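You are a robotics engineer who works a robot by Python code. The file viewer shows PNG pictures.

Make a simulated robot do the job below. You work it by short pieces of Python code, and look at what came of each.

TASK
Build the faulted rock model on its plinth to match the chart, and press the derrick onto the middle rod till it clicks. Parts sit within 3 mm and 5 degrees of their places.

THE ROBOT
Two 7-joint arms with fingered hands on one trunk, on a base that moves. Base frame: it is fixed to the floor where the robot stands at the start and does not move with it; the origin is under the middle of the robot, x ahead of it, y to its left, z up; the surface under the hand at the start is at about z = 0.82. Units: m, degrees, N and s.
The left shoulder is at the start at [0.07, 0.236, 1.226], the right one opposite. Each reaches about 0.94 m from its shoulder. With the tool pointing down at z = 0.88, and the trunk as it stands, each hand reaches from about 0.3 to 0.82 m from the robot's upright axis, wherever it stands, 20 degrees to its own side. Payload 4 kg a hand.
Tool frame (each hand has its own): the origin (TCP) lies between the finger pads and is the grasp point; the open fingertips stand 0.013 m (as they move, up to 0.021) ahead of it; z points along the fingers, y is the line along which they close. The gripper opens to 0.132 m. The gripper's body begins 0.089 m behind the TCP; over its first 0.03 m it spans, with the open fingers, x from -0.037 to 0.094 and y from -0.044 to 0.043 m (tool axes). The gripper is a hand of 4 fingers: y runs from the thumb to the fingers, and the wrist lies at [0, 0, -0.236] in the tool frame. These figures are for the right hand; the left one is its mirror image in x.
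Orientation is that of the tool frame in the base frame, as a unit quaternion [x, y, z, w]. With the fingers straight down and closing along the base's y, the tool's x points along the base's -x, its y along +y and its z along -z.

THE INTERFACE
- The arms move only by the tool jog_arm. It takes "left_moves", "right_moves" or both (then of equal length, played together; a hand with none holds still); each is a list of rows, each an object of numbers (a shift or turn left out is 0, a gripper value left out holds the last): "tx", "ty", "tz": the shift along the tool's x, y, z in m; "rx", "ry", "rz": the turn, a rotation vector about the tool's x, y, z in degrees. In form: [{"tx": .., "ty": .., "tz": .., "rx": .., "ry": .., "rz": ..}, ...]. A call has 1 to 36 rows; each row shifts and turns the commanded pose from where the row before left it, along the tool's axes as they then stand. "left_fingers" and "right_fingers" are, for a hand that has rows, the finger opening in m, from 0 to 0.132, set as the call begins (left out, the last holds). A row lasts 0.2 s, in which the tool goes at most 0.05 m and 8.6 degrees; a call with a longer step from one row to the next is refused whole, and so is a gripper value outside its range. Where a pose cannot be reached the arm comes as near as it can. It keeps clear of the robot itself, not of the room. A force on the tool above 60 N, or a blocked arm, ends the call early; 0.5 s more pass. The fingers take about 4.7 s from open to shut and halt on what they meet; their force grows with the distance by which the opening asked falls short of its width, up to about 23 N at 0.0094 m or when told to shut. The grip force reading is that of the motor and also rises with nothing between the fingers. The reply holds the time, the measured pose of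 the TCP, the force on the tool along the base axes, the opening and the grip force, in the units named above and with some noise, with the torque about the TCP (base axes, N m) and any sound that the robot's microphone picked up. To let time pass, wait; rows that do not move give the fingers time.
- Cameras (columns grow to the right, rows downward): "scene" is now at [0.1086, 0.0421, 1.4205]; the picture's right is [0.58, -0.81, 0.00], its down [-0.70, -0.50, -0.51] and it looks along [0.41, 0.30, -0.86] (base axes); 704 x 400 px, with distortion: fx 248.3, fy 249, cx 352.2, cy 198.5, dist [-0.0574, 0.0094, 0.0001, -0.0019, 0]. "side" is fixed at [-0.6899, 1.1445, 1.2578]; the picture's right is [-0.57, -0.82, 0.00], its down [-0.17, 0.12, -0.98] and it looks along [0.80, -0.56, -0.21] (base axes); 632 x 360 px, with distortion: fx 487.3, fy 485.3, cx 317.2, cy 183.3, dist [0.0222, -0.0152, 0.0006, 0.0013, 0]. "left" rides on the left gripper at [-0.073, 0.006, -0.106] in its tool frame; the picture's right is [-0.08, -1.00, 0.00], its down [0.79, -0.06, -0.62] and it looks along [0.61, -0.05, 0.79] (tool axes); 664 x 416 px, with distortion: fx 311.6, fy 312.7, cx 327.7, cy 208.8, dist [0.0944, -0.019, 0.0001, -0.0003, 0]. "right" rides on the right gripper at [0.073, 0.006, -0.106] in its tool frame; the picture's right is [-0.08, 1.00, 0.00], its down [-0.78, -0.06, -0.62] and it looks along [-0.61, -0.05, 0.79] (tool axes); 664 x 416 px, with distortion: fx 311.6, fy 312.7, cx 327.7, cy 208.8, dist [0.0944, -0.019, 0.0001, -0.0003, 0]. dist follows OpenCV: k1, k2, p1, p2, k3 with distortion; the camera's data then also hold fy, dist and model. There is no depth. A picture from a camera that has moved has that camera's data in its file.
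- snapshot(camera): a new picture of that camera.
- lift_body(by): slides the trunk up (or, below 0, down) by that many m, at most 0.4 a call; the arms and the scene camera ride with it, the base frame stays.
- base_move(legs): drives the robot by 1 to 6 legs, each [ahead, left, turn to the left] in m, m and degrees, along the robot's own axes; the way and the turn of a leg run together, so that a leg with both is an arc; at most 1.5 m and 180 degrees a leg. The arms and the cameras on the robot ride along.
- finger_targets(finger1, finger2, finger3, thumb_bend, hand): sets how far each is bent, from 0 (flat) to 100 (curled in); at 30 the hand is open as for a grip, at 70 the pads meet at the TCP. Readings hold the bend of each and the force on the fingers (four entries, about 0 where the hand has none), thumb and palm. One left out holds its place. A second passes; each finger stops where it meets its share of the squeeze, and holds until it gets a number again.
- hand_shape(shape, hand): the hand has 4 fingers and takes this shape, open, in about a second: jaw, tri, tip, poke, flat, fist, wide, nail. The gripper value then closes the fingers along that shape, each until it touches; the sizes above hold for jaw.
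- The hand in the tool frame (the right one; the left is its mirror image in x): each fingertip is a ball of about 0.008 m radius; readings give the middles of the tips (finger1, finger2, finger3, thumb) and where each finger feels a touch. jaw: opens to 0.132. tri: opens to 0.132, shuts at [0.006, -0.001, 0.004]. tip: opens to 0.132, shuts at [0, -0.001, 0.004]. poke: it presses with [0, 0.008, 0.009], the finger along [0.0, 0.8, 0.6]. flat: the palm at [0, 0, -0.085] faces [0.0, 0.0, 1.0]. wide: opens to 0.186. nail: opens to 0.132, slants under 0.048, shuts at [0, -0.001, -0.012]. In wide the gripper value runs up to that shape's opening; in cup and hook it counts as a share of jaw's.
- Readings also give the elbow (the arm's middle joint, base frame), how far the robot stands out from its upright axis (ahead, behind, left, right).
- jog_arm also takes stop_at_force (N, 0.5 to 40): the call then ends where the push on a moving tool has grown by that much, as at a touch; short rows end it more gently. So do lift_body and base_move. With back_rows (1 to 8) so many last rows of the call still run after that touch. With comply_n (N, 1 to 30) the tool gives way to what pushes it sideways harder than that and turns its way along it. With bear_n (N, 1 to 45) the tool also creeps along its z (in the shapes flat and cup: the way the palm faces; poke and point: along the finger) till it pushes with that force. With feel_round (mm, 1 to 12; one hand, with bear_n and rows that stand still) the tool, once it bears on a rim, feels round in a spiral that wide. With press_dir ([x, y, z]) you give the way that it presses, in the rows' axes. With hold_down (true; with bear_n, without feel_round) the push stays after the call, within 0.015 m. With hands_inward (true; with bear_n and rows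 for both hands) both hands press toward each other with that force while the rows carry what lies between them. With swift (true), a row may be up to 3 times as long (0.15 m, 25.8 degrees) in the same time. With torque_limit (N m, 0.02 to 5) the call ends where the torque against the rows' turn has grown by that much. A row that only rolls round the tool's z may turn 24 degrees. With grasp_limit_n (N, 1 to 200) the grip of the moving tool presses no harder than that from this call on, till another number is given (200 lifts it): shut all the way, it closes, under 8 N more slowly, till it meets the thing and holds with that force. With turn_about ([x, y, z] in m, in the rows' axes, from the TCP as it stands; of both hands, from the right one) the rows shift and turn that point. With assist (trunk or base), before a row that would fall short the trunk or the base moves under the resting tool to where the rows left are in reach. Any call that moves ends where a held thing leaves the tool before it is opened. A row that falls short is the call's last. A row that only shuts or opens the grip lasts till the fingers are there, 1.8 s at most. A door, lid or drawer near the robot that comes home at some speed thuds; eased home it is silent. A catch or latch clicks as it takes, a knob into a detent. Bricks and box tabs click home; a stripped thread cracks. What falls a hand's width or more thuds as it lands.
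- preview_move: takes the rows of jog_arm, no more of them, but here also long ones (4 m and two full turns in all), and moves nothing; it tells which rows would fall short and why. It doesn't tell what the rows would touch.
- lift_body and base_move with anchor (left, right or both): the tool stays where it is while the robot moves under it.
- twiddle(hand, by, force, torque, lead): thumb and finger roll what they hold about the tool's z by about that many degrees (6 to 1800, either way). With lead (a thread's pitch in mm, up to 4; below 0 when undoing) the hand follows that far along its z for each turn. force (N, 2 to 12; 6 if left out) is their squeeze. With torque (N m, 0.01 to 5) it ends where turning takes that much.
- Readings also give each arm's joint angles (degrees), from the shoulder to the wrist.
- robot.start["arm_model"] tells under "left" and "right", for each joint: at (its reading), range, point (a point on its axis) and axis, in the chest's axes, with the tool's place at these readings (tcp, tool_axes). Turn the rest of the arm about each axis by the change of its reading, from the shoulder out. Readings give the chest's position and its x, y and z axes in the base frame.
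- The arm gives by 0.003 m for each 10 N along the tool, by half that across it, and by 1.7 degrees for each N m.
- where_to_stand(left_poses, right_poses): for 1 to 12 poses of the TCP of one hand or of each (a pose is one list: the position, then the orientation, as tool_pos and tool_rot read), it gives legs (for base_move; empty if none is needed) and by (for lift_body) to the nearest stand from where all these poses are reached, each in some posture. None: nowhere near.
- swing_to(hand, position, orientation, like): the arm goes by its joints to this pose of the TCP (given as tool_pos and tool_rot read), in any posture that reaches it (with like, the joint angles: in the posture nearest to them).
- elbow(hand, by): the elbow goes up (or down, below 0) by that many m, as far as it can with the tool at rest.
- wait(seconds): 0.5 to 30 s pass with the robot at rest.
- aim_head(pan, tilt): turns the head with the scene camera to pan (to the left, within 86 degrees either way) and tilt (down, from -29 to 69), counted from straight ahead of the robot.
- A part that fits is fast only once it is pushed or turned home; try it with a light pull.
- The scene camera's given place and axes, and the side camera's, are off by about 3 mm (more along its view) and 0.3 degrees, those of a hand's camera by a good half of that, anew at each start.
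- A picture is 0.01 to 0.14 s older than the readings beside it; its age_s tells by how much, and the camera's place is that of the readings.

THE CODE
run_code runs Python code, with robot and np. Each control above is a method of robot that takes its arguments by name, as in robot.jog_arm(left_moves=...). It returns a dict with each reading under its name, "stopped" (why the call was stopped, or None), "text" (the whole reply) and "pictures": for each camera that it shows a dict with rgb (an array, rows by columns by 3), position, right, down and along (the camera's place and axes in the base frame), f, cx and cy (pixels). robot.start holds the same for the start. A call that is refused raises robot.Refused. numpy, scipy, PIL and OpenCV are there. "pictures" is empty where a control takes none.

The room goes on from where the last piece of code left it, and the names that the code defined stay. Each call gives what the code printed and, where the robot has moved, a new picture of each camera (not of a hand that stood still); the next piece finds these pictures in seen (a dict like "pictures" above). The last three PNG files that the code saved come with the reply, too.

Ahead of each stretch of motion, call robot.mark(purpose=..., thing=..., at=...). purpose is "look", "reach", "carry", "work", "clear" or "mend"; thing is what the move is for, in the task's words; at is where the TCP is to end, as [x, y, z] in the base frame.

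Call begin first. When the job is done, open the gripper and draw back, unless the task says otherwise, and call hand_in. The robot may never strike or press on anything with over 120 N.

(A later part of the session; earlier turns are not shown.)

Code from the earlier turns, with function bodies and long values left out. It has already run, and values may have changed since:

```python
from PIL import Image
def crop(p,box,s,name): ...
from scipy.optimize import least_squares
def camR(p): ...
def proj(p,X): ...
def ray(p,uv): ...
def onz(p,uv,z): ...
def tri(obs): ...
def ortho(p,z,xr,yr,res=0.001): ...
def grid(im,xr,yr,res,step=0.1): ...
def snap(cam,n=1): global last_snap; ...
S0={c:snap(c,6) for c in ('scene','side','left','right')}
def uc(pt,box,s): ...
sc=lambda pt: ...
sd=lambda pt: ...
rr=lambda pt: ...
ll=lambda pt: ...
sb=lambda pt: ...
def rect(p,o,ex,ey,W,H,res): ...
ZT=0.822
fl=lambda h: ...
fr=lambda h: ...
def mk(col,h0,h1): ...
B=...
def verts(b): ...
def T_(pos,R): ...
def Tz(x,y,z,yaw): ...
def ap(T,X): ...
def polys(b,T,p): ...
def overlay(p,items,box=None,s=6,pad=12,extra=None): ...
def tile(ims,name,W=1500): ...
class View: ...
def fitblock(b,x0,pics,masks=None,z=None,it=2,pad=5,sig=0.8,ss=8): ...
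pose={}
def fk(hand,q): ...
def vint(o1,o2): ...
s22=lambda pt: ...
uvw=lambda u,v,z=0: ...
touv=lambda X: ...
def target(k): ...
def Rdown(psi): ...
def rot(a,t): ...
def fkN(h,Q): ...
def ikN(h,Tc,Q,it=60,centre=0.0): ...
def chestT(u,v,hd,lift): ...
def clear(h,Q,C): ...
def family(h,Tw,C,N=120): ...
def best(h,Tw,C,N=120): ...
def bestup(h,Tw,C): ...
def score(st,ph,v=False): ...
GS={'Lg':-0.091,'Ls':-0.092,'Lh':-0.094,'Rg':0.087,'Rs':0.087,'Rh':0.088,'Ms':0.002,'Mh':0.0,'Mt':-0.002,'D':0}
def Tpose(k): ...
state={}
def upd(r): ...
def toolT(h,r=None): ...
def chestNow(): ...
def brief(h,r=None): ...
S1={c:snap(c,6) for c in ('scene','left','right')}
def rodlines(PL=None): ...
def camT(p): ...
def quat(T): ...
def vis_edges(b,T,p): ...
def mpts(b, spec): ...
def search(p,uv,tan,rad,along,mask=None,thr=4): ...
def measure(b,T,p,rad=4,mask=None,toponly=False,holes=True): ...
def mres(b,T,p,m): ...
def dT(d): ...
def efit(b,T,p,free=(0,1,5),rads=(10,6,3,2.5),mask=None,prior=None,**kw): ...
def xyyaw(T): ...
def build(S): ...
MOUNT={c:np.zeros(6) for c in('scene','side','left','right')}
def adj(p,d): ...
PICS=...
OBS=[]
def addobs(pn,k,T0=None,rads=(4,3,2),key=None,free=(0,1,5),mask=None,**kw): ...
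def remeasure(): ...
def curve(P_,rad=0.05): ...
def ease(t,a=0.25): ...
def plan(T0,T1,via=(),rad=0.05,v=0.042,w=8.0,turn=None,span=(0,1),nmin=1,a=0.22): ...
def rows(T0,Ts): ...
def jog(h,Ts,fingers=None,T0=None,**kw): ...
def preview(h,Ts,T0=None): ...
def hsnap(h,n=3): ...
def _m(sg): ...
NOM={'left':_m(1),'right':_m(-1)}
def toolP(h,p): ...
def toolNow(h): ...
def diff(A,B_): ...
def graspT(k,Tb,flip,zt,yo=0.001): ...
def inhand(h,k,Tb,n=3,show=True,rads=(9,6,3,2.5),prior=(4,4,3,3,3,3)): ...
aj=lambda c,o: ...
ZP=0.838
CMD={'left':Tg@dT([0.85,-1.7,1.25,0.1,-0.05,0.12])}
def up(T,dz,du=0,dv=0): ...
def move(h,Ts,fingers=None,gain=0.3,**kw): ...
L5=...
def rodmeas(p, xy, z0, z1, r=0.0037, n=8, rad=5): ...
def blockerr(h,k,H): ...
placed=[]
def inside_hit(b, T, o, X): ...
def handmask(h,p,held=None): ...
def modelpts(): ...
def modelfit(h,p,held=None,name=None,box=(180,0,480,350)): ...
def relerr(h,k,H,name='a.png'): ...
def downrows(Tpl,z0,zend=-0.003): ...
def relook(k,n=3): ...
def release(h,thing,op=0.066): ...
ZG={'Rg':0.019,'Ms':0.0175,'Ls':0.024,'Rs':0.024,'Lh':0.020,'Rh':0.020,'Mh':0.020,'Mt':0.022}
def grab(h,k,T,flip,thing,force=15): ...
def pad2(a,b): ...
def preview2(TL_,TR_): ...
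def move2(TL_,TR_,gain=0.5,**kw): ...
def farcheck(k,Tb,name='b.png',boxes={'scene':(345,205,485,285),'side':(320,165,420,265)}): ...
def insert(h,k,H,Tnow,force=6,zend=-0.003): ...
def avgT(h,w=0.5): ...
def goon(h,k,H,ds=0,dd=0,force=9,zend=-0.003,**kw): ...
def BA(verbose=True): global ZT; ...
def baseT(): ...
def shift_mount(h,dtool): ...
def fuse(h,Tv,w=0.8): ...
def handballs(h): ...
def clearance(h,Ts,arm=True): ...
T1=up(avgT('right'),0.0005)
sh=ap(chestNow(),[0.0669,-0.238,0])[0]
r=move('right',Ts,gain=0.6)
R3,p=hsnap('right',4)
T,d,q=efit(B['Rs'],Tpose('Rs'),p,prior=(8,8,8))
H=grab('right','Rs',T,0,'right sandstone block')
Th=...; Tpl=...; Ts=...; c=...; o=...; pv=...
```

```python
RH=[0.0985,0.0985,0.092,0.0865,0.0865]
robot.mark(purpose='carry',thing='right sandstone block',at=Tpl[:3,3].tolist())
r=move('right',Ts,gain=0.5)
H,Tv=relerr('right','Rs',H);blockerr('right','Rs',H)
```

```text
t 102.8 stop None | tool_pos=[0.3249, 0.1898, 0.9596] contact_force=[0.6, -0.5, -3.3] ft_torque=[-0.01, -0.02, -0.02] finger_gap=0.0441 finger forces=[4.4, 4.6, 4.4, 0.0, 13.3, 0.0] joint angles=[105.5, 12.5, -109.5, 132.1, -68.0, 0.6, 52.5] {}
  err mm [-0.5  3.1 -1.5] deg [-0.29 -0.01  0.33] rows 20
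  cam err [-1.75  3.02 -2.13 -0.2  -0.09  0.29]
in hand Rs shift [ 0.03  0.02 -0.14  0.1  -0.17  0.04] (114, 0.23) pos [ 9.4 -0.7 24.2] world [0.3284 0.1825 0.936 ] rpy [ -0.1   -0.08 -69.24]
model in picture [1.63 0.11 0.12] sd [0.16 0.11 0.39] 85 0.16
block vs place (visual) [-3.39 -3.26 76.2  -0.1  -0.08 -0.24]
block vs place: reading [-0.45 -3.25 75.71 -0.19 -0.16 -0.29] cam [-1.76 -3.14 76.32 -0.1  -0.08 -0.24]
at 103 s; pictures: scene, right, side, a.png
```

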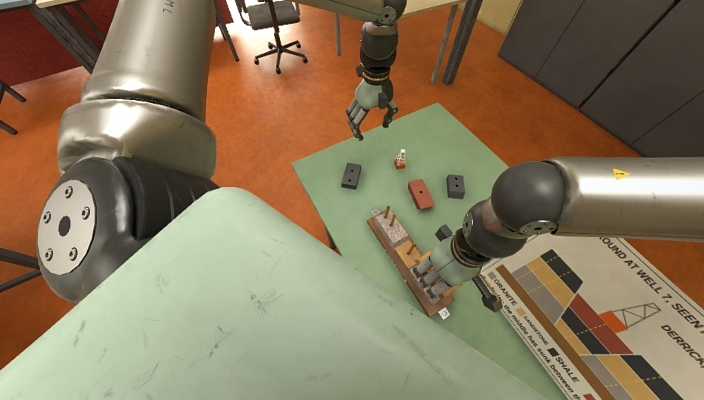

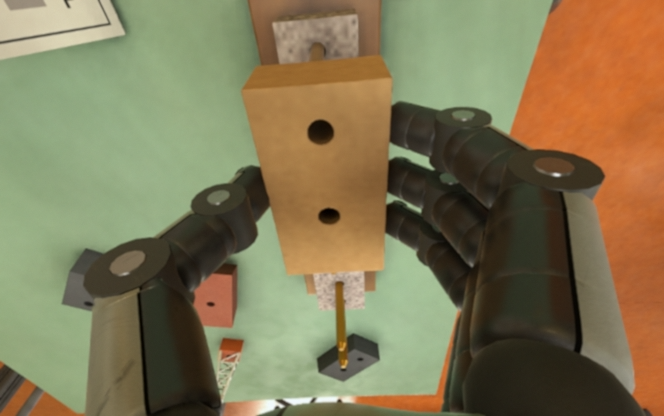

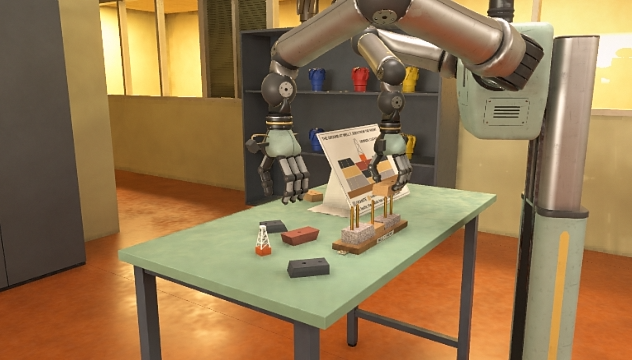

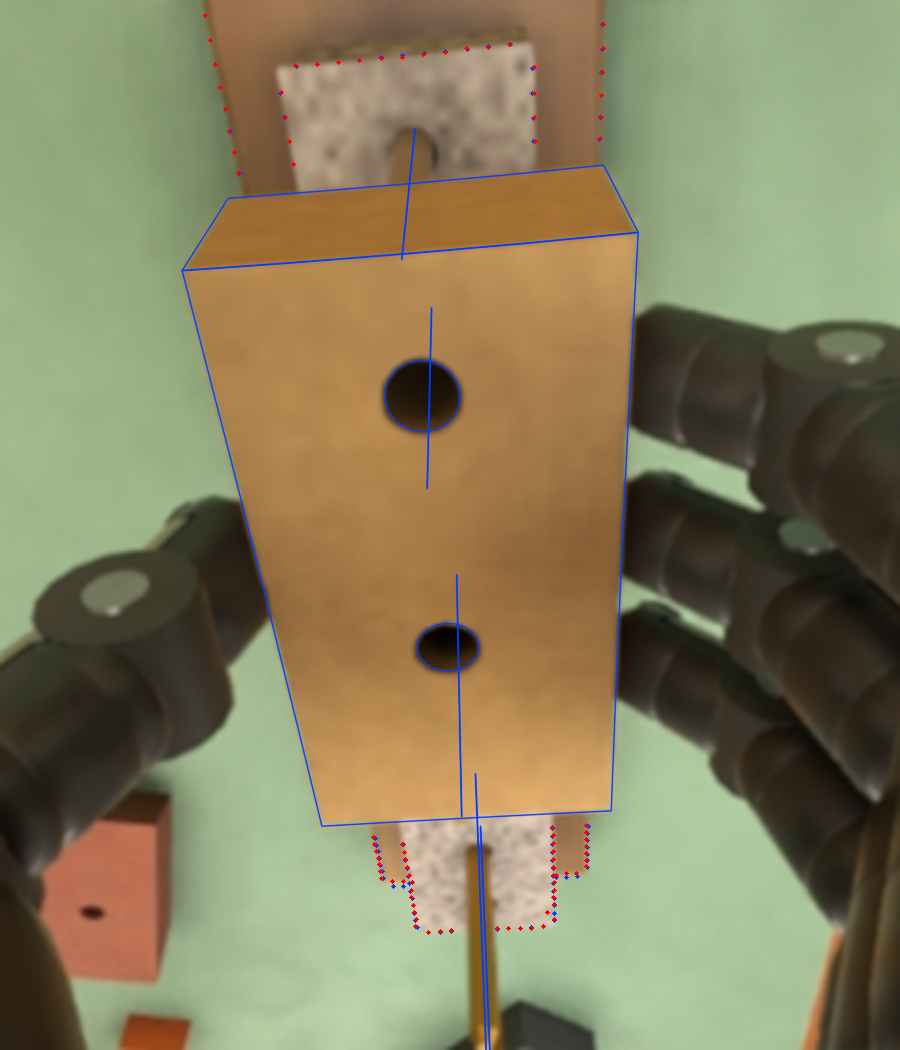

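```python
R4,p=hsnap('right',4);PICS['r4']=('right',R4)
CAL=[]
def calobs(h,raw,items,held=None):
    p=adj(raw,MOUNT[h]);mask=handmask(h,p,held);ms=[]
    for k,T0 in items:
        try:
            T,d,q=efit(B[k],T0,p,rads=(5,3,2.5),mask=mask,prior=(5,5,2));ms.append((k,T0,measure(B[k],T,p,2.5,mask)));print(k,d[[0,1,5]].round(1),q)
        except Exception as ex: print(k,'skip')
    CAL.append((h,raw,ms))
held=(B['Rs'],toolP('right',R4)@H)
calobs('right',R4,[(k,Tpose(k)) for k in('Mt','Rh')]+[(k,target(k)) for k in('Lg','Rg')],held)
CAL.append(('right',S1['right'],[(k,Tz(*pose[k][:2],ZT,pose[k][2]) if k!='Rs' else Tz(0.7218,0.3115,ZT,-72.54),m) for pn,k,key,m in OBS if pn=='r1']))
calobs('right',R3,[('Rs',Tz(0.7218,0.3115,ZT,-72.54))])
def calib(h):
    C_=[c for c in CAL if c[0]==h];keys=sorted({k for c in C_ for k,T,m in c[2]});n=len(C_)
    def f(x):
        r=[]
        for i,(h_,raw,ms) in enumerate(C_):
            p=adj(raw,x[:6]+x[6+6*i:12+6*i])
            for k,T,m in ms:
                o=x[6+6*n+3*keys.index(k):][:3];e=mres(B[k],T@dT([o[0],o[1],0,0,0,o[2]]),p,m)/0.6;r.append(np.sign(e)*np.sqrt(np.log1p(e*e)))
        ty=(NOM[h][:3,:3]@x[:3])[1]
        r+=[x[:6]/[1.8,1.8,2.4,.18,.18,.18],(x[6:6+6*n].reshape(-1,6)/[.8,.8,.8,.07,.07,.07]).ravel(),np.concatenate([x[6+6*n+3*i:][:3]/([.5,.5,.5] if k in placed else [1.2,1.2,.5]) for i,k in enumerate(keys)]),[(ty-ty0)/0.4]]
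        return np.concatenate(r)
    ty0=(NOM[h][:3,:3]@MOUNT[h][:3])[1]
    r=least_squares(f,np.r_[MOUNT[h],np.zeros(6*n+3*len(keys))]);sd_=np.sqrt(np.diag(np.linalg.inv(r.jac.T@r.jac)))
    print('old',MOUNT[h].round(2),'new',r.x[:6].round(2),sd_[:6].round(2),'tool shift',(NOM[h][:3,:3]@(r.x[:3]-MOUNT[h][:3])).round(2));print(r.x[6:6+6*n].reshape(-1,6).round(2),dict(zip(keys,r.x[6+6*n:].reshape(-1,3).round(1).tolist())))
    return r.x[:6]
MOUNT['right']=calib('right')
H,Tv=relerr('right','Rs',H);blockerr('right','Rs',H)
```

```text
Mt [-2.3 -0.3 -0. ] (24, 0.09)
Rh [ 0.4  0.2 -0.1] (49, 0.14)
Lg [ 1.7 -0.1 -0.1] (40, 0.1)
Rg [1.6 0.  0. ] (40, 0.22)
Rs [-0.1  1.2 -0.3] (52, 0.11)
old [-0.45 -0.88 -0.53 -0.09  0.01  0.14] new [-0.18  0.02 -0.08 -0.07  0.11  0.11] [0.36 0.73 0.66 0.09 0.09 0.11] tool shift [-1.01  0.19 -0.2 ]
[[-0.44  0.29  0.17 -0.01 -0.04  0.  ]
 [ 0.72  0.22  0.28 -0.02  0.04  0.01]
 [ 0.46 -0.56 -0.5   0.02  0.01  0.  ]] {'Lg': [-0.0, -0.2, -0.0], 'Lh': [0.1, -0.6, 0.1], 'Mt': [-0.6, 0.2, 0.0], 'Rg': [0.2, 0.1, 0.1], 'Rh': [-0.6, -1.1, 0.0], 'Rs': [-0.3, 0.2, -0.2]}
in hand Rs shift [-1.   -0.43  0.19 -0.04 -0.    0.1 ] (114, 0.23) pos [ 8.4 -0.2 24. ] world [0.3277 0.1833 0.9362] rpy [ -0.14  -0.09 -69.15]
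model in picture [ 0.65 -0.48  0.33] sd [0.16 0.09 0.38] 85 0.18
block vs place (visual) [-3.41 -3.09 76.17 -0.14 -0.09 -0.15]
block vs place: reading [-1.45 -3.67 75.9  -0.22 -0.16 -0.19] cam [-2.76 -3.57 76.51 -0.14 -0.09 -0.15]
at 103 s; pictures: a.png
```

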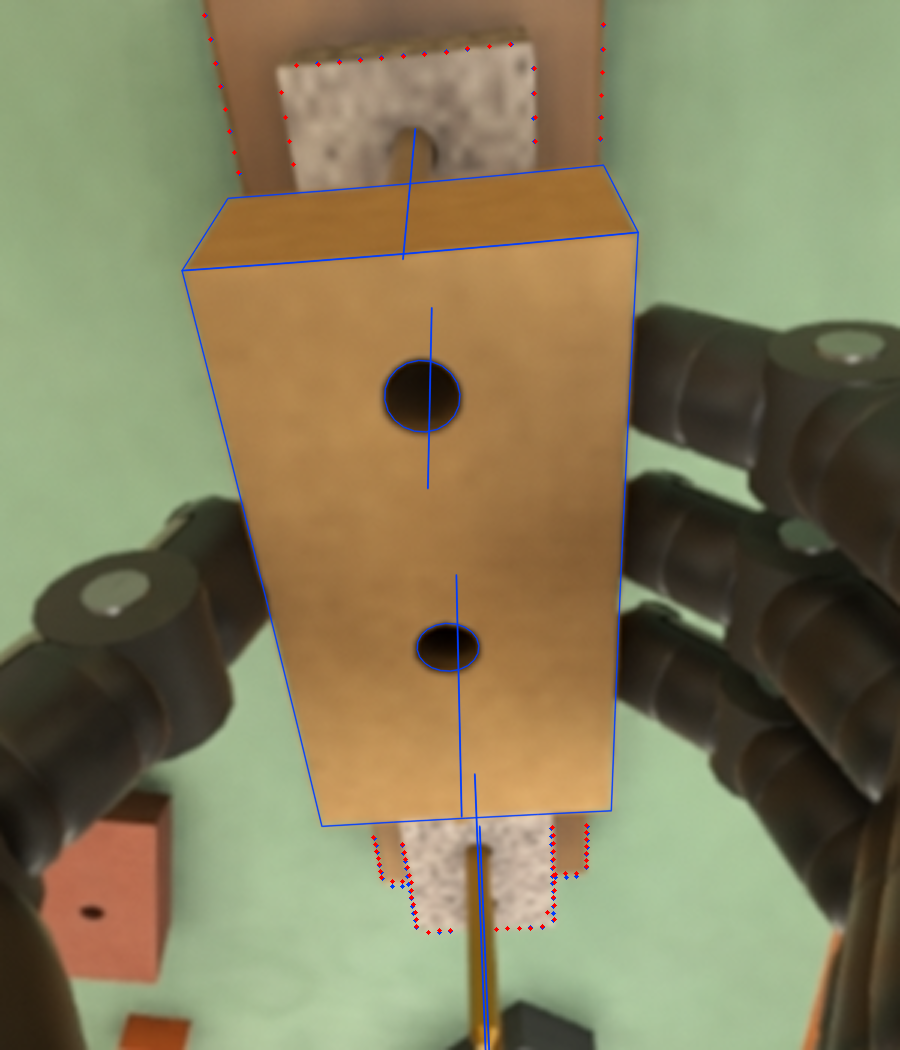

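```python
def insert(h,k,H,Tnow,force=8,zend=-0.0025,**kw):
    CMD[h]=Tnow;Tpl=target(k)@np.linalg.inv(H);z=Tnow[2,3]-Tpl[2,3]
    zs=z-np.array([0.001,0.0025,0.0045,0.007,0.010,0.013,0.0165,0.0205])
    Ts=[up(Tpl,x) for x in zs if x>0.006];Ts+=downrows(Tpl,Ts[-1][2,3]-Tpl[2,3],zend)
    r=move(h,Ts,gain=0,stop_at_force=force,**kw)
    e=blockerr(h,k,H)
    if r['stopped'] and not kw:CMD[h]=up(Tpl,e[2]/1000)
    return e
e=insert('right','Rs',H,fuse('right',Tv,0.6),force=8,comply_n=3)
H,Tv=relerr('right','Rs',H)
```

```text
t 107.8 stop stopped in row 23 (right hand): the force on the tool changed by as much as was asked; the commanded pose now lies on the row's line, as far along as the tool got | tool_pos=[0.3286, 0.1884, 0.8843] contact_force=[-0.9, -1.5, -1.4] ft_torque=[-0.01, 0.04, -0.01] finger_gap=0.0443 finger forces=[5.1, 5.2, 5.0, 0.0, 14.3, 0.0] joint angles=[96.2, 10.9, -117.1, 126.3, -65.4, -10.3, 46.9] {}
  err mm [ 1.1  0.6 -3.1] deg [ 0.03  0.12 -0.22] rows 23
block vs place: reading [ 1.17 -0.56  0.6   0.03 -0.12  0.22] cam [ 2.31 -0.09  0.02  0.02 -0.09  0.2 ]
in hand Rs shift [-0.08  0.17  0.06  0.36  0.48 -0.31] (101, 0.2) pos [ 8.3 -0.4 24. ] world [0.3328 0.18   0.8597] rpy [  0.38   0.39 -69.11]
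model in picture [ 2.46 -0.59 -0.79] sd [0.6  0.05 0.19] 157 0.16
block vs place (visual) [-0.23  0.67  0.87  0.38  0.39 -0.11]
at 108 s; pictures: scene, right, side, a.png
```

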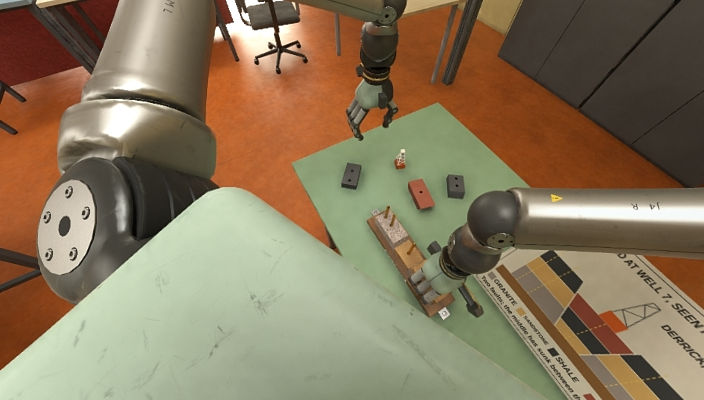

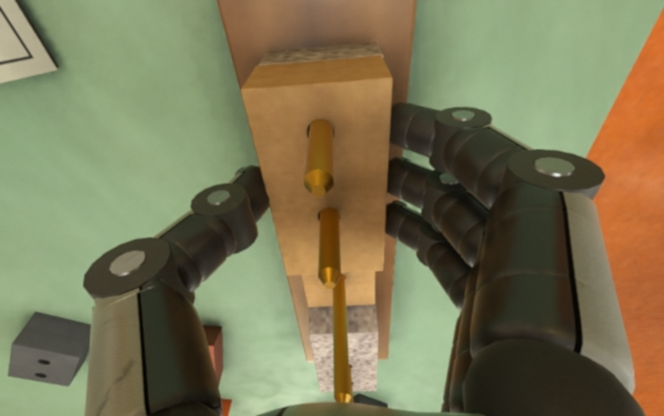

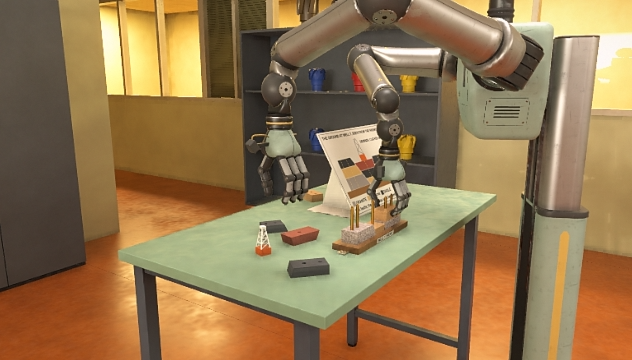

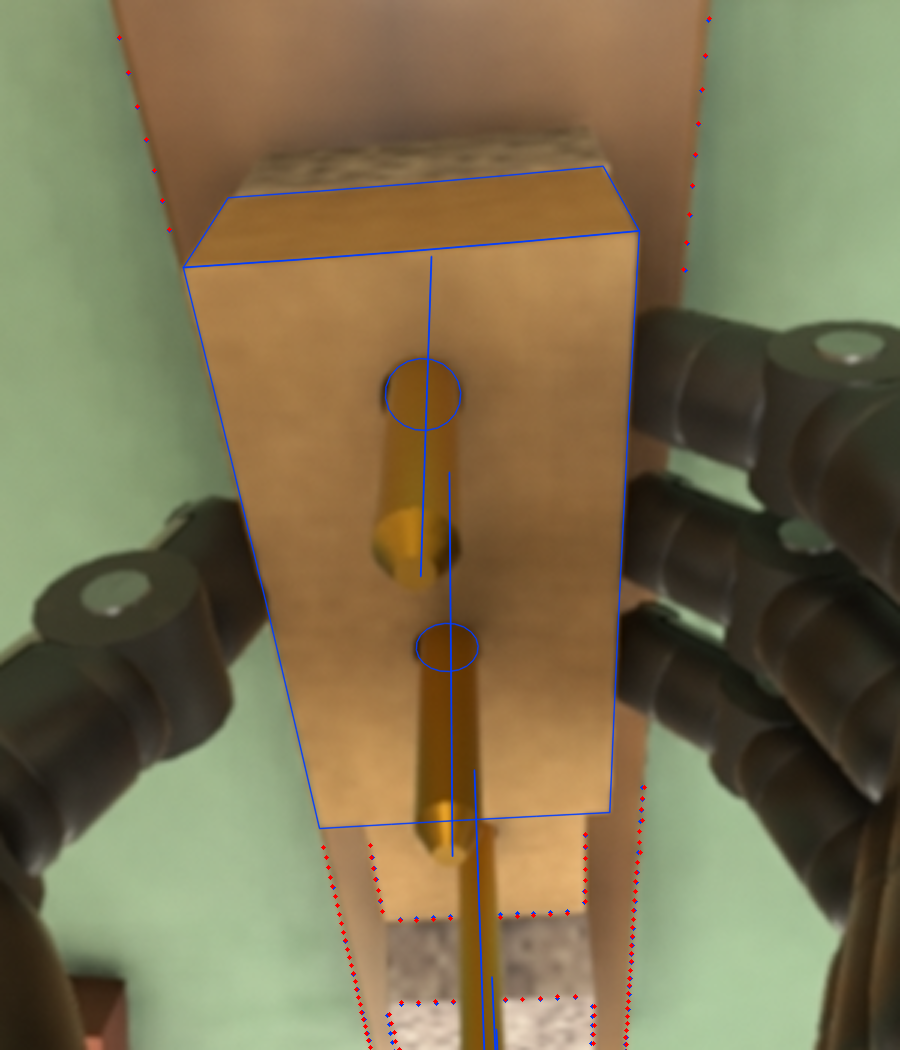

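```python
placed.append('Rs')
Tt=T_([0.2634,0.3583,0.9421],toolP('left',L5)[:3,:3]);Tc_=Tt@NOM['left']
q_=adj(dict(L5,position=Tc_[:3,3],right=Tc_[:3,0],down=Tc_[:3,1],along=Tc_[:3,2]),MOUNT['left'])
hh=onz(q_,[(589,384),(601,381)],ZT+0.028);print(hh,np.degrees(np.arctan2(*(hh[1]-hh[0])[[1,0]])))
psd=adj(S0['side'],MOUNT['side']);ims=[]
for yaw in(-10,0,10):
    T,d,q=efit(B['Ls'],Tz(*hh.mean(0)[:2],ZT,yaw),psd,rads=(3,2,2),prior=(5,5,5));print(xyyaw(T),q,touv(T[:3,3]));ims.append(overlay(psd,[(B['Ls'],T)],s=9))
tile(ims,'a.png')
```

```text
[[0.7308 0.1665 0.8482]
 [0.7357 0.1794 0.8482]] 69.44083612847116
[ 0.7463  0.167  -7.1943] (10, 0.16) [ 0.7567 -0.1103]
[ 0.7468  0.1685 -6.3202] (13, 0.27) [ 0.7578 -0.109 ]
[ 0.7455  0.1625 -7.232 ] (15, 0.48) [ 0.7544 -0.1141]
at 108 s; pictures: a.png
```

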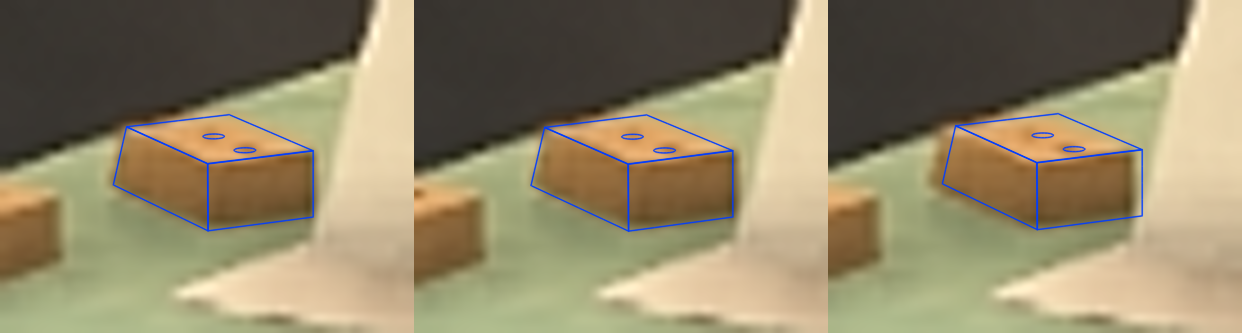

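```python
pose['Ls']=np.array([0.752,0.163,-7.]);GS['Ls']=-0.088
CMD['right']=avgT('right');T1=CMD['right'];c=T1[:3,3]
Th=graspT('Ls',Tpose('Ls'),0,0.13)
Ts=plan(T1,Th,via=[[c[0],c[1],1.0],uvw(0.53,0.0,1.165),up(Th,0.215,0.01)[:3,3]],rad=[0.05,0.09,0.07],turn=62,span=(0.2,0.9))
o=clearance('right',Ts+[up(Th,-0.106)]);print(len(Ts),o[:,0].round(3));pv=preview('right',Ts+[up(Th,-0.106)],T1)
if 'every row' in pv['text'] and o[:-1,0].min()>0.035:
    release('right','right sandstone block')
    robot.mark(purpose='reach',thing='left sandstone block',at=up(Th,-0.106)[:3,3].tolist())
    r=move('right',Ts,gain=0.6);print(r['right_elbow'],clear('right',np.array([r['right_joint angles']]),chestNow())[0])
    R5,p=hsnap('right',4)
    Image.fromarray(overlay(p,[(B['Ls'],Tpose('Ls'))],(0,0,664,416),2)).save('a.png')
```

```text
min clearance hand-chart 0.018 (row 25) fingers-rods 0.028 arm-chart 0.062 ik 0.0017 [[  97.   36. -136.   71.  -52.   18.  -88.]]
25 [0.097 0.102 0.111 0.123 0.137 0.141 0.134 0.124 0.114 0.102 0.087 0.07  0.061 0.064 0.061 0.063 0.071 0.064 0.056 0.052 0.062 0.053 0.05  0.05  0.051 0.018]
every row is in reach
right fingertips at the last pose, as now bent (base frame): [[0.784, 0.131, 0.838], [0.761, 0.133, 0.838], [0.739, 0.136, 0.838], [0.769, 0.193, 0.84]]
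t 109.9 stop None | tool_pos=[0.3313, 0.1889, 0.8817] contact_force=[-0.1, -0.2, 0.7] ft_torque=[-0.02, -0.01, -0.01] finger_gap=0.0652 finger forces=[0.0, 0.0, 0.0, 0.0, 0.0, 0.0] joint angles=[96.0, 11.0, -117.3, 125.9, -65.3, -10.4, 46.3] {}
t 116.0 stop None | tool_pos=[0.7649, 0.1611, 0.9493] contact_force=[0.3, 0.7, -0.4] ft_torque=[0.02, -0.01, 0.0] finger_gap=0.0652 finger forces=[0.0, 0.0, 0.1, 0.0, 0.0, 0.1] joint angles=[106.1, 41.8, -126.2, 76.7, -67.8, 17.3, -92.3] {}
  err mm [ 1.4 -0.7  0.9] deg [-0.01 -0.23  0.11] rows 25
  cam err [-0.11 -0.95  0.95 -0.05 -0.28  0.1 ]
[0.6353, -0.0822, 1.3535] [0.0662]
at 116 s; pictures: scene, right, side, a.png
```

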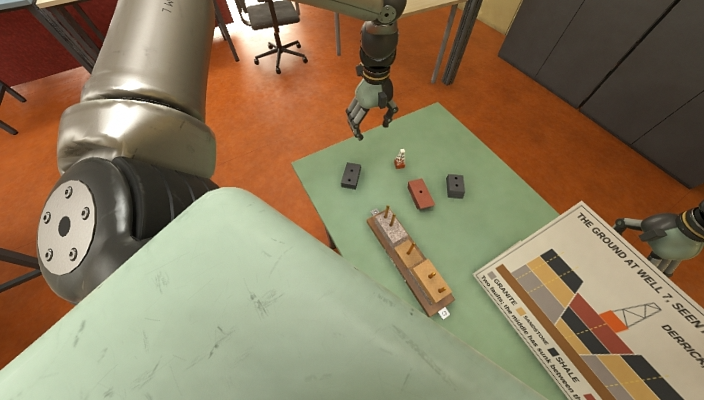

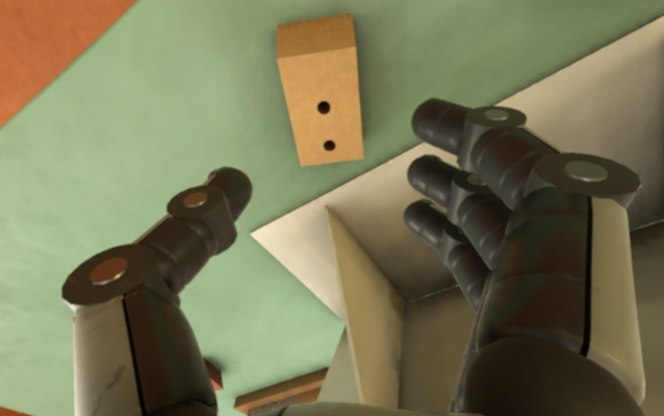

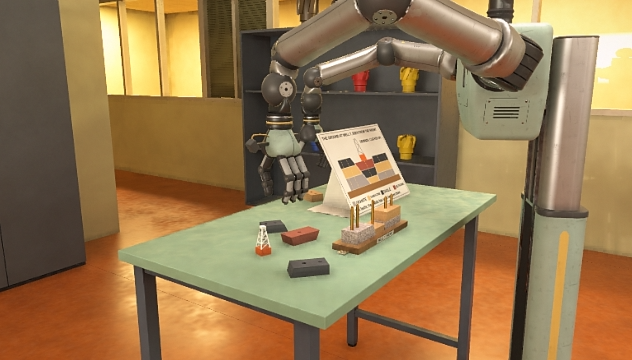

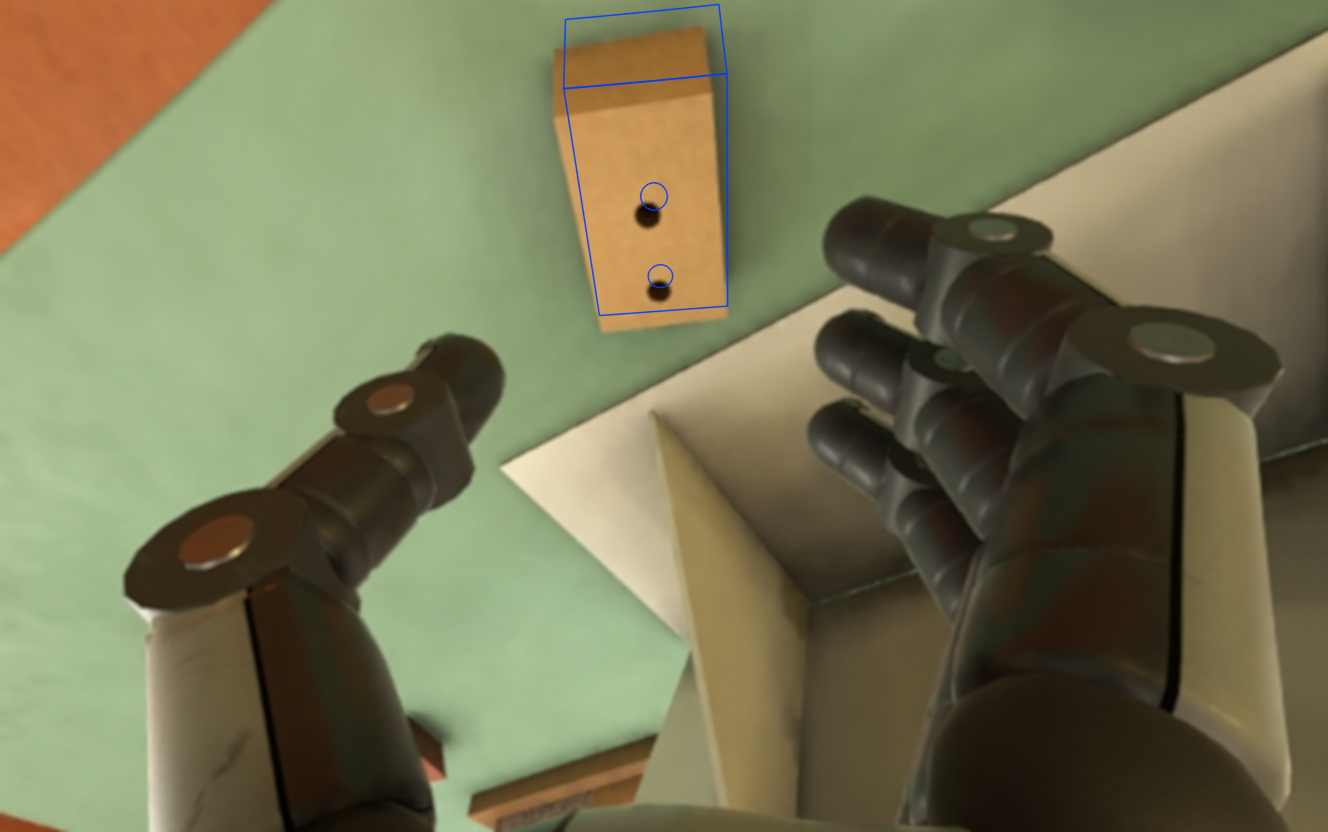

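```python
def fromholes(k,p,uv):
    hh=onz(p,uv,ZT+B[k]['H']);print('hole gap',np.linalg.norm(hh[1]-hh[0]))
    return Tz(*hh.mean(0)[:2],ZT,np.degrees(np.arctan2(*(hh[1]-hh[0])[[1,0]])))
T,d,q=efit(B['Ls'],fromholes('Ls',p,[(329.3,145.3),(323.7,107.3)]),p,rads=(5,3,2.5),prior=(8,8,8));print(d,q,touv(T[:3,3]),efit(B['Ls'],T,p,free=(0,1,2,5),rads=(3,2))[1:])
print('fin rear',touv(onz(p,(326,205),ZT+0.003)[0]),'foot corner',touv(onz(p,(250,233),ZT+0.003)[0]))
CH=np.array([uvw(0.503+(0.655-0.503)*a,-0.402+0.425*b,0.822+0.268*a) for a in np.linspace(0,1,30) for b in np.linspace(0,1,43)]+[uvw(0.70-0.085*a-0.1*c_*(1-a),v_,0.822+0.17*a) for a in np.linspace(0,1,18) for v_ in(-0.085,-0.295) for c_ in(0,.3,.6)]+[uvw(0.706,-0.38*b,0.824) for b in np.linspace(0,1,38)])
Tg=graspT('Ls',T,0,ZG['Ls']);o=clearance('right',[up(Tg,z) for z in(0.08,0.06,0.04,0.02,0)]);print(o.round(3))
W=ap(Tg,handballs('right')[:,:3]);print((np.linalg.norm(W[:,None]-CH[:-38],axis=2).min(1)-handballs('right')[:,3]).round(3))
if o[:,0].min()>0.006 and o[:,2].min()>0.03: H=grab('right','Ls',T,0,'left sandstone block')
```

```text
hole gap 0.027859409049697546
[ 0.0564  0.1868  0.      0.      0.     -0.1423] (111, 0.21) [ 0.7563 -0.1117] (array([ 0.214 , -0.0464,  0.8058,  0.    ,  0.    ,  0.009 ]), (108, 0.13))
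fin rear [ 0.6827 -0.0642] foot corner [0.694 0.019]
min clearance hand-chart 0.018 (row 4) fingers-rods 0.378 arm-chart 0.062 ik 0.0000 [[  94.   38. -128.   71.  -57.   14.  -94.]]
[[0.056 0.38  0.063 0.   ]
 [0.065 0.379 0.062 0.   ]
 [0.051 0.379 0.062 0.   ]
 [0.033 0.378 0.062 0.   ]
 [0.018 0.378 0.062 0.   ]]
[0.059 0.068 0.077 0.077 0.078 0.086 0.095 0.097 0.098 0.104 0.114 0.118 0.075 0.085 0.103 0.106 0.075 0.168 0.063 0.094 0.062 0.074]
t 121.1 stop None | tool_pos=[0.7584, 0.1649, 0.8429] contact_force=[-0.7, -1.0, 0.5] ft_torque=[-0.01, 0.02, 0.0] finger_gap=0.0652 finger forces=[0.1, 0.0, 0.0, 0.0, 0.0, 0.0] joint angles=[92.4, 39.2, -123.8, 70.2, -59.5, 12.1, -96.1] {}
  err mm [ 0.4 -1.2  1.3] deg [ 0.11 -0.12  0.34] rows 17
  cam err [ 1.03 -0.4   0.38  0.04 -0.09  0.34]
t 123.0 stop None | tool_pos=[0.7584, 0.1651, 0.8427] contact_force=[0.8, -0.5, 0.1] ft_torque=[0.0, -0.01, 0.03] finger_gap=0.0429 finger forces=[4.6, 5.0, 4.9, 0.0, 15.0, 0.1] joint angles=[92.4, 39.2, -123.8, 70.2, -59.5, 12.1, -96.1] {}
[[0.0231, 0.0246, 0.0051], [0.0004, 0.0241, 0.005], [-0.0236, 0.0233, 0.0056], [0.0001, -0.0238, 0.0032]]
in hand Ls shift [ 0.11 -1.27  1.12 -0.14 -0.11  0.37] (123, 0.11) pos [-11.5   0.3  22.9] world [0.7475 0.1648 0.8208] rpy [-0.12 -0.03 -3.76]
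at 123 s; pictures: scene, right, side, a.png
```

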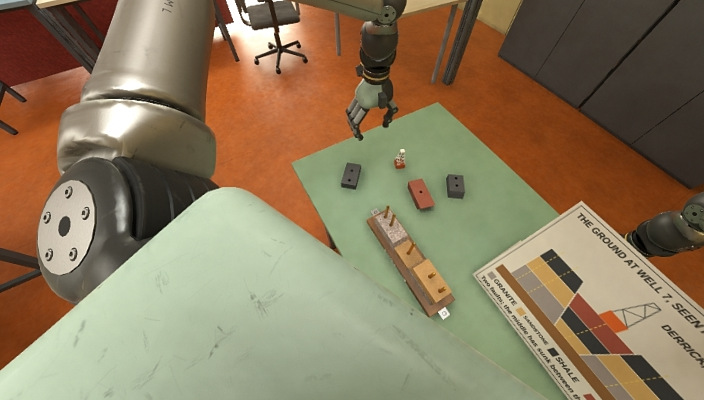

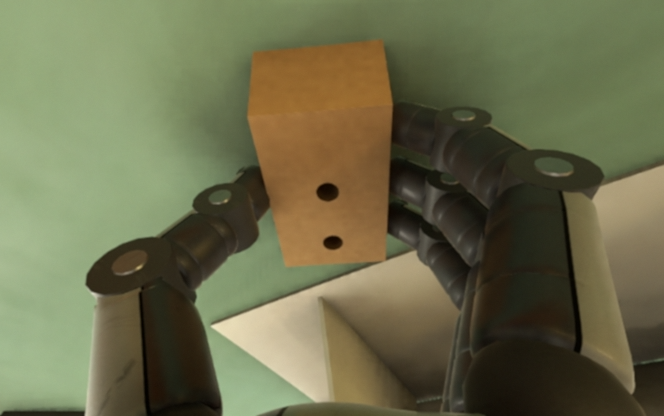

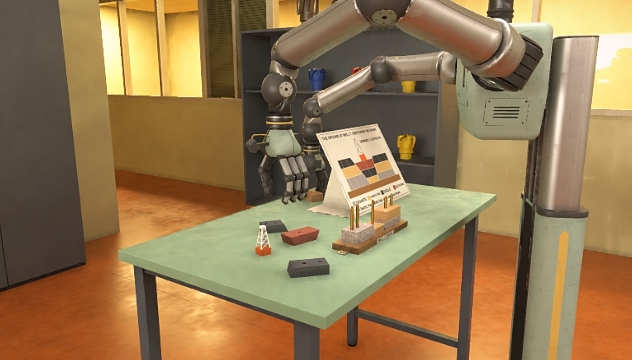

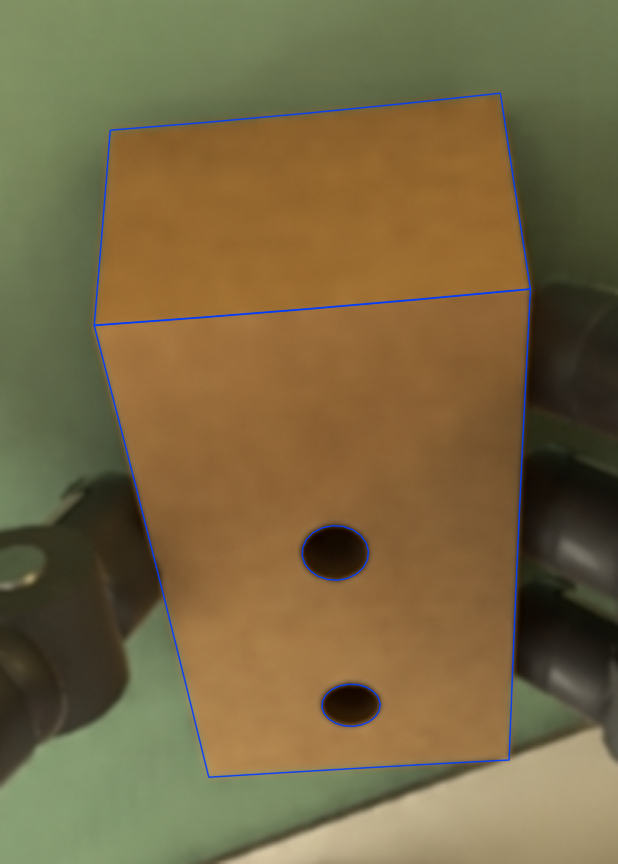

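```python
Tpl=target('Ls')@np.linalg.inv(H);Th=up(Tpl,RH[0]-B['Ls']['h0']+0.009);c=CMD['right'][:3,3]
Ts=plan(CMD['right'],Th,via=[c+[0,0,0.075]+uvw(0.008,0),uvw(0.77,0.165,0.99),uvw(0.56,0.2,1.005),up(Th,0.035)[:3,3]],rad=[0.05,0.09,0.08,0.035],a=0.25,span=(0.15,0.8))
o=clearance('right',Ts);print(o[:,0].round(3));pv=preview('right',Ts,CMD['right'])
db=min(np.linalg.norm(ap(T@H,verts(B['Ls']))[:,None]-CH,axis=2).min() for T in Ts[3:]);print('block-chart',db)
if 'every row' in pv['text'] and o[3:,0].min()>0.03 and db>0.03:
    robot.mark(purpose='carry',thing='left sandstone block',at=Tpl[:3,3].tolist())
    r=move('right',Ts,gain=0.5)
    H,Tv=relerr('right','Ls',H);blockerr('right','Ls',H)
```

```text
min clearance hand-chart 0.021 (row 0) fingers-rods 0.035 arm-chart 0.062 ik 0.0050 [[ 95.  -9. -97.  92. -82.   4.  36.]]
[0.021 0.029 0.044 0.066 0.064 0.06  0.058 0.066 0.074 0.088 0.092 0.091 0.08  0.072 0.086 0.115 0.15  0.187 0.214 0.233 0.245 0.247 0.245 0.245]
every row is in reach
right fingertips at the last pose, as now bent (base frame): [[0.247, 0.324, 0.96], [0.238, 0.346, 0.96], [0.229, 0.367, 0.96], [0.295, 0.367, 0.963]]
block-chart 0.05569821238276117
t 128.8 stop None | tool_pos=[0.2653, 0.3543, 0.9665] contact_force=[0.2, -0.7, -1.6] ft_torque=[-0.02, -0.03, -0.03] finger_gap=0.0429 finger forces=[4.7, 5.0, 4.9, 0.0, 14.5, 0.0] joint angles=[104.1, -9.3, -106.6, 96.3, -69.8, 11.1, 40.8] {}
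  err mm [1.  0.6 1.9] deg [ 0.14 -0.09 -0.24] rows 24
  cam err [ 1.17 -0.22  0.49  0.15 -0.08 -0.26]
in hand Ls shift [-0.12  0.   -0.2   0.06  0.27  0.04] (129, 0.12) pos [-11.6   0.3  23.1] world [0.2618 0.3653 0.9448] rpy [  0.21   0.36 -68.7 ]
model in picture [-0.3   0.13  1.  ] sd [0.35 0.15 0.88] 17 0.14
block vs place (visual) [ 1.32  0.09 71.77  0.21  0.36  0.3 ]
block vs place: reading [ 0.85 -0.63 71.4   0.21  0.36  0.27] cam [ 1.02  0.22 72.78  0.21  0.36  0.3 ]
at 129 s; pictures: scene, right, side, a.png
```

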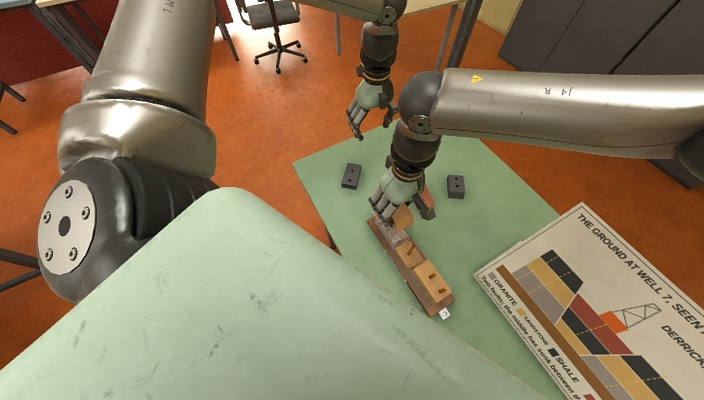

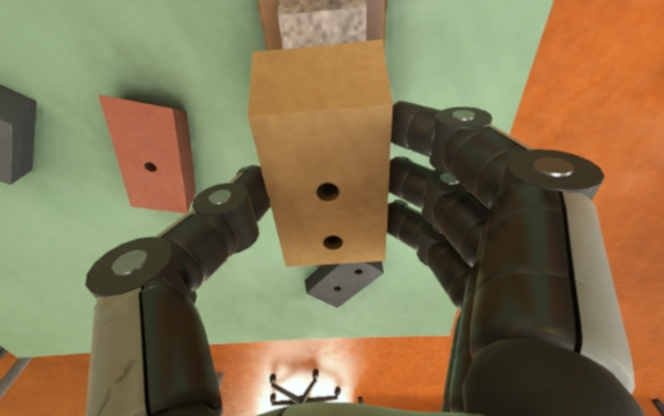

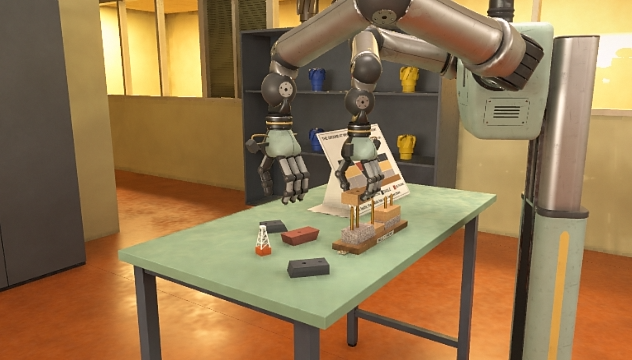

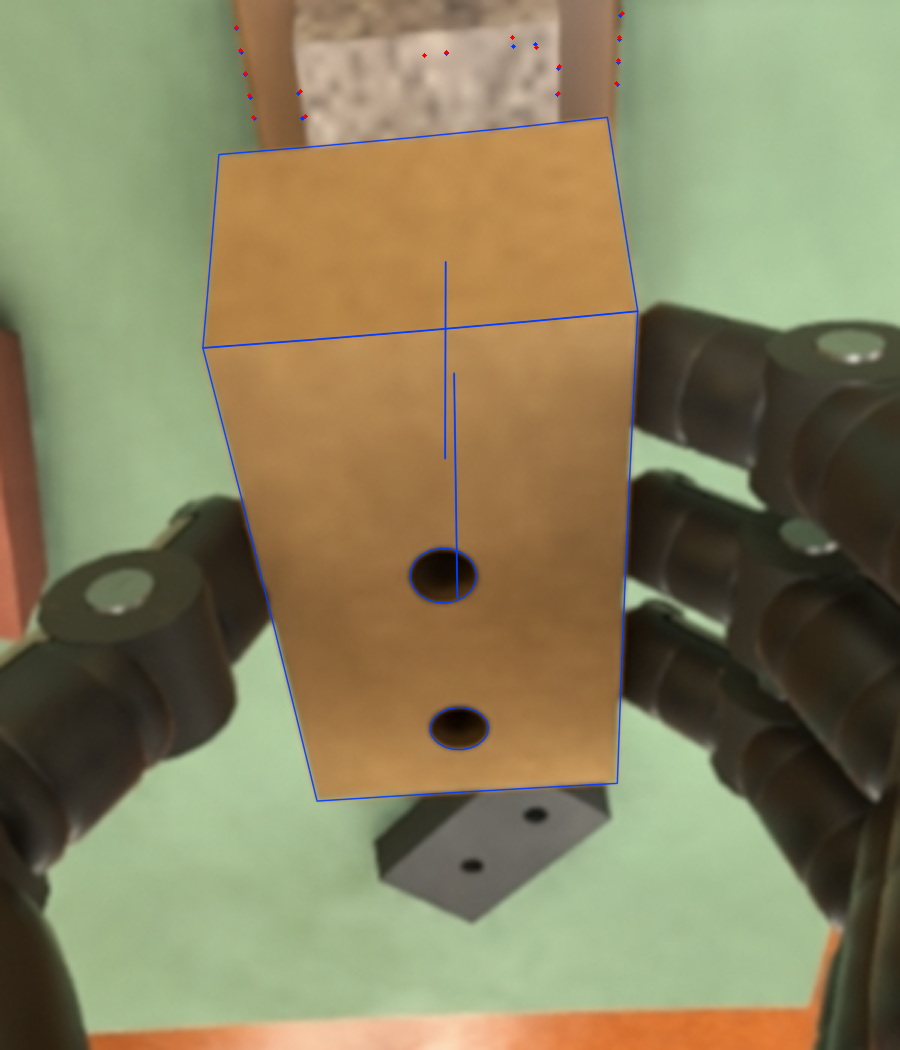

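```python
R6,p=hsnap('right',5);Ti=np.linalg.inv(target('P'))
print('granite top edge',ap(Ti,onz(p,[uc(q,(180,0),3) for q in((298,41),(556,19))],ZP+B['Lg']['H']))*1000,(B['Lg']['prof'][2,0]+B['Lg']['s0'])*1000)
held=(B['Ls'],toolP('right',R6)@H)
for k in('Mt','Rh','Lh'):
    T,d,q=efit(B[k],Tpose(k),p,mask=handmask('right',p,held),prior=(8,8,2));print(k,(Ti[:3,:3]@(T[:3,3]-Tpose(k)[:3,3])*1000).round(1),q)
calobs('right',R6,[(k,Tpose(k)) for k in('Mt','Rh','Lh')],held)
m_=calib('right')
farcheck('Ls',avgT('right')@H,boxes={'scene':(350,185,450,285),'side':(320,165,420,265)})
raw,pl=hsnap('left');Image.fromarray(overlay(pl,[(B['Ls'],avgT('right')@H),(B['Lg'],target('Lg')),(B['P'],target('P'))],(220,200,380,400),6,extra=rodlines()[:2])).save('a.png')
```

```text
granite top edge [[-36.5197  22.7479  34.0548]
 [-36.9477 -23.5317  34.0548]] -39.78151506232431
Mt [ 3.1 -0.8  0. ] (65, 0.09)
Rh [ 1.7 -0.7  0. ] (56, 0.11)
Lh [ 3.2 -1.1  0. ] (41, 0.13)
Mt [-3.2 -0.   0.3] (65, 0.08)
Rh [ 1.7  0.6 -0.4] (56, 0.11)
Lh [3.3 1.1 0.1] (41, 0.14)
old [-0.18  0.02 -0.08 -0.07  0.11  0.11] new [-0.01  0.16  0.32 -0.14  0.11  0.04] [0.34 0.63 0.51 0.08 0.08 0.08] tool shift [-0.37  0.14  0.22]
[[-0.58 -0.11 -0.02  0.01 -0.03  0.02]
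 [ 0.67 -0.06  0.45  0.    0.04  0.02]
 [ 0.31 -1.01 -0.97  0.03  0.01  0.  ]
 [ 0.16  1.17  0.55 -0.07  0.   -0.03]] {'Lg': [0.1, -0.3, -0.0], 'Lh': [0.6, -0.1, 0.2], 'Mt': [-0.7, 0.3, 0.3], 'Rg': [0.2, 0.1, 0.1], 'Rh': [-0.4, -1.6, -0.1], 'Rs': [-0.1, 0.3, -0.1]}
at 129 s; pictures: b.png, c.png, a.png
```

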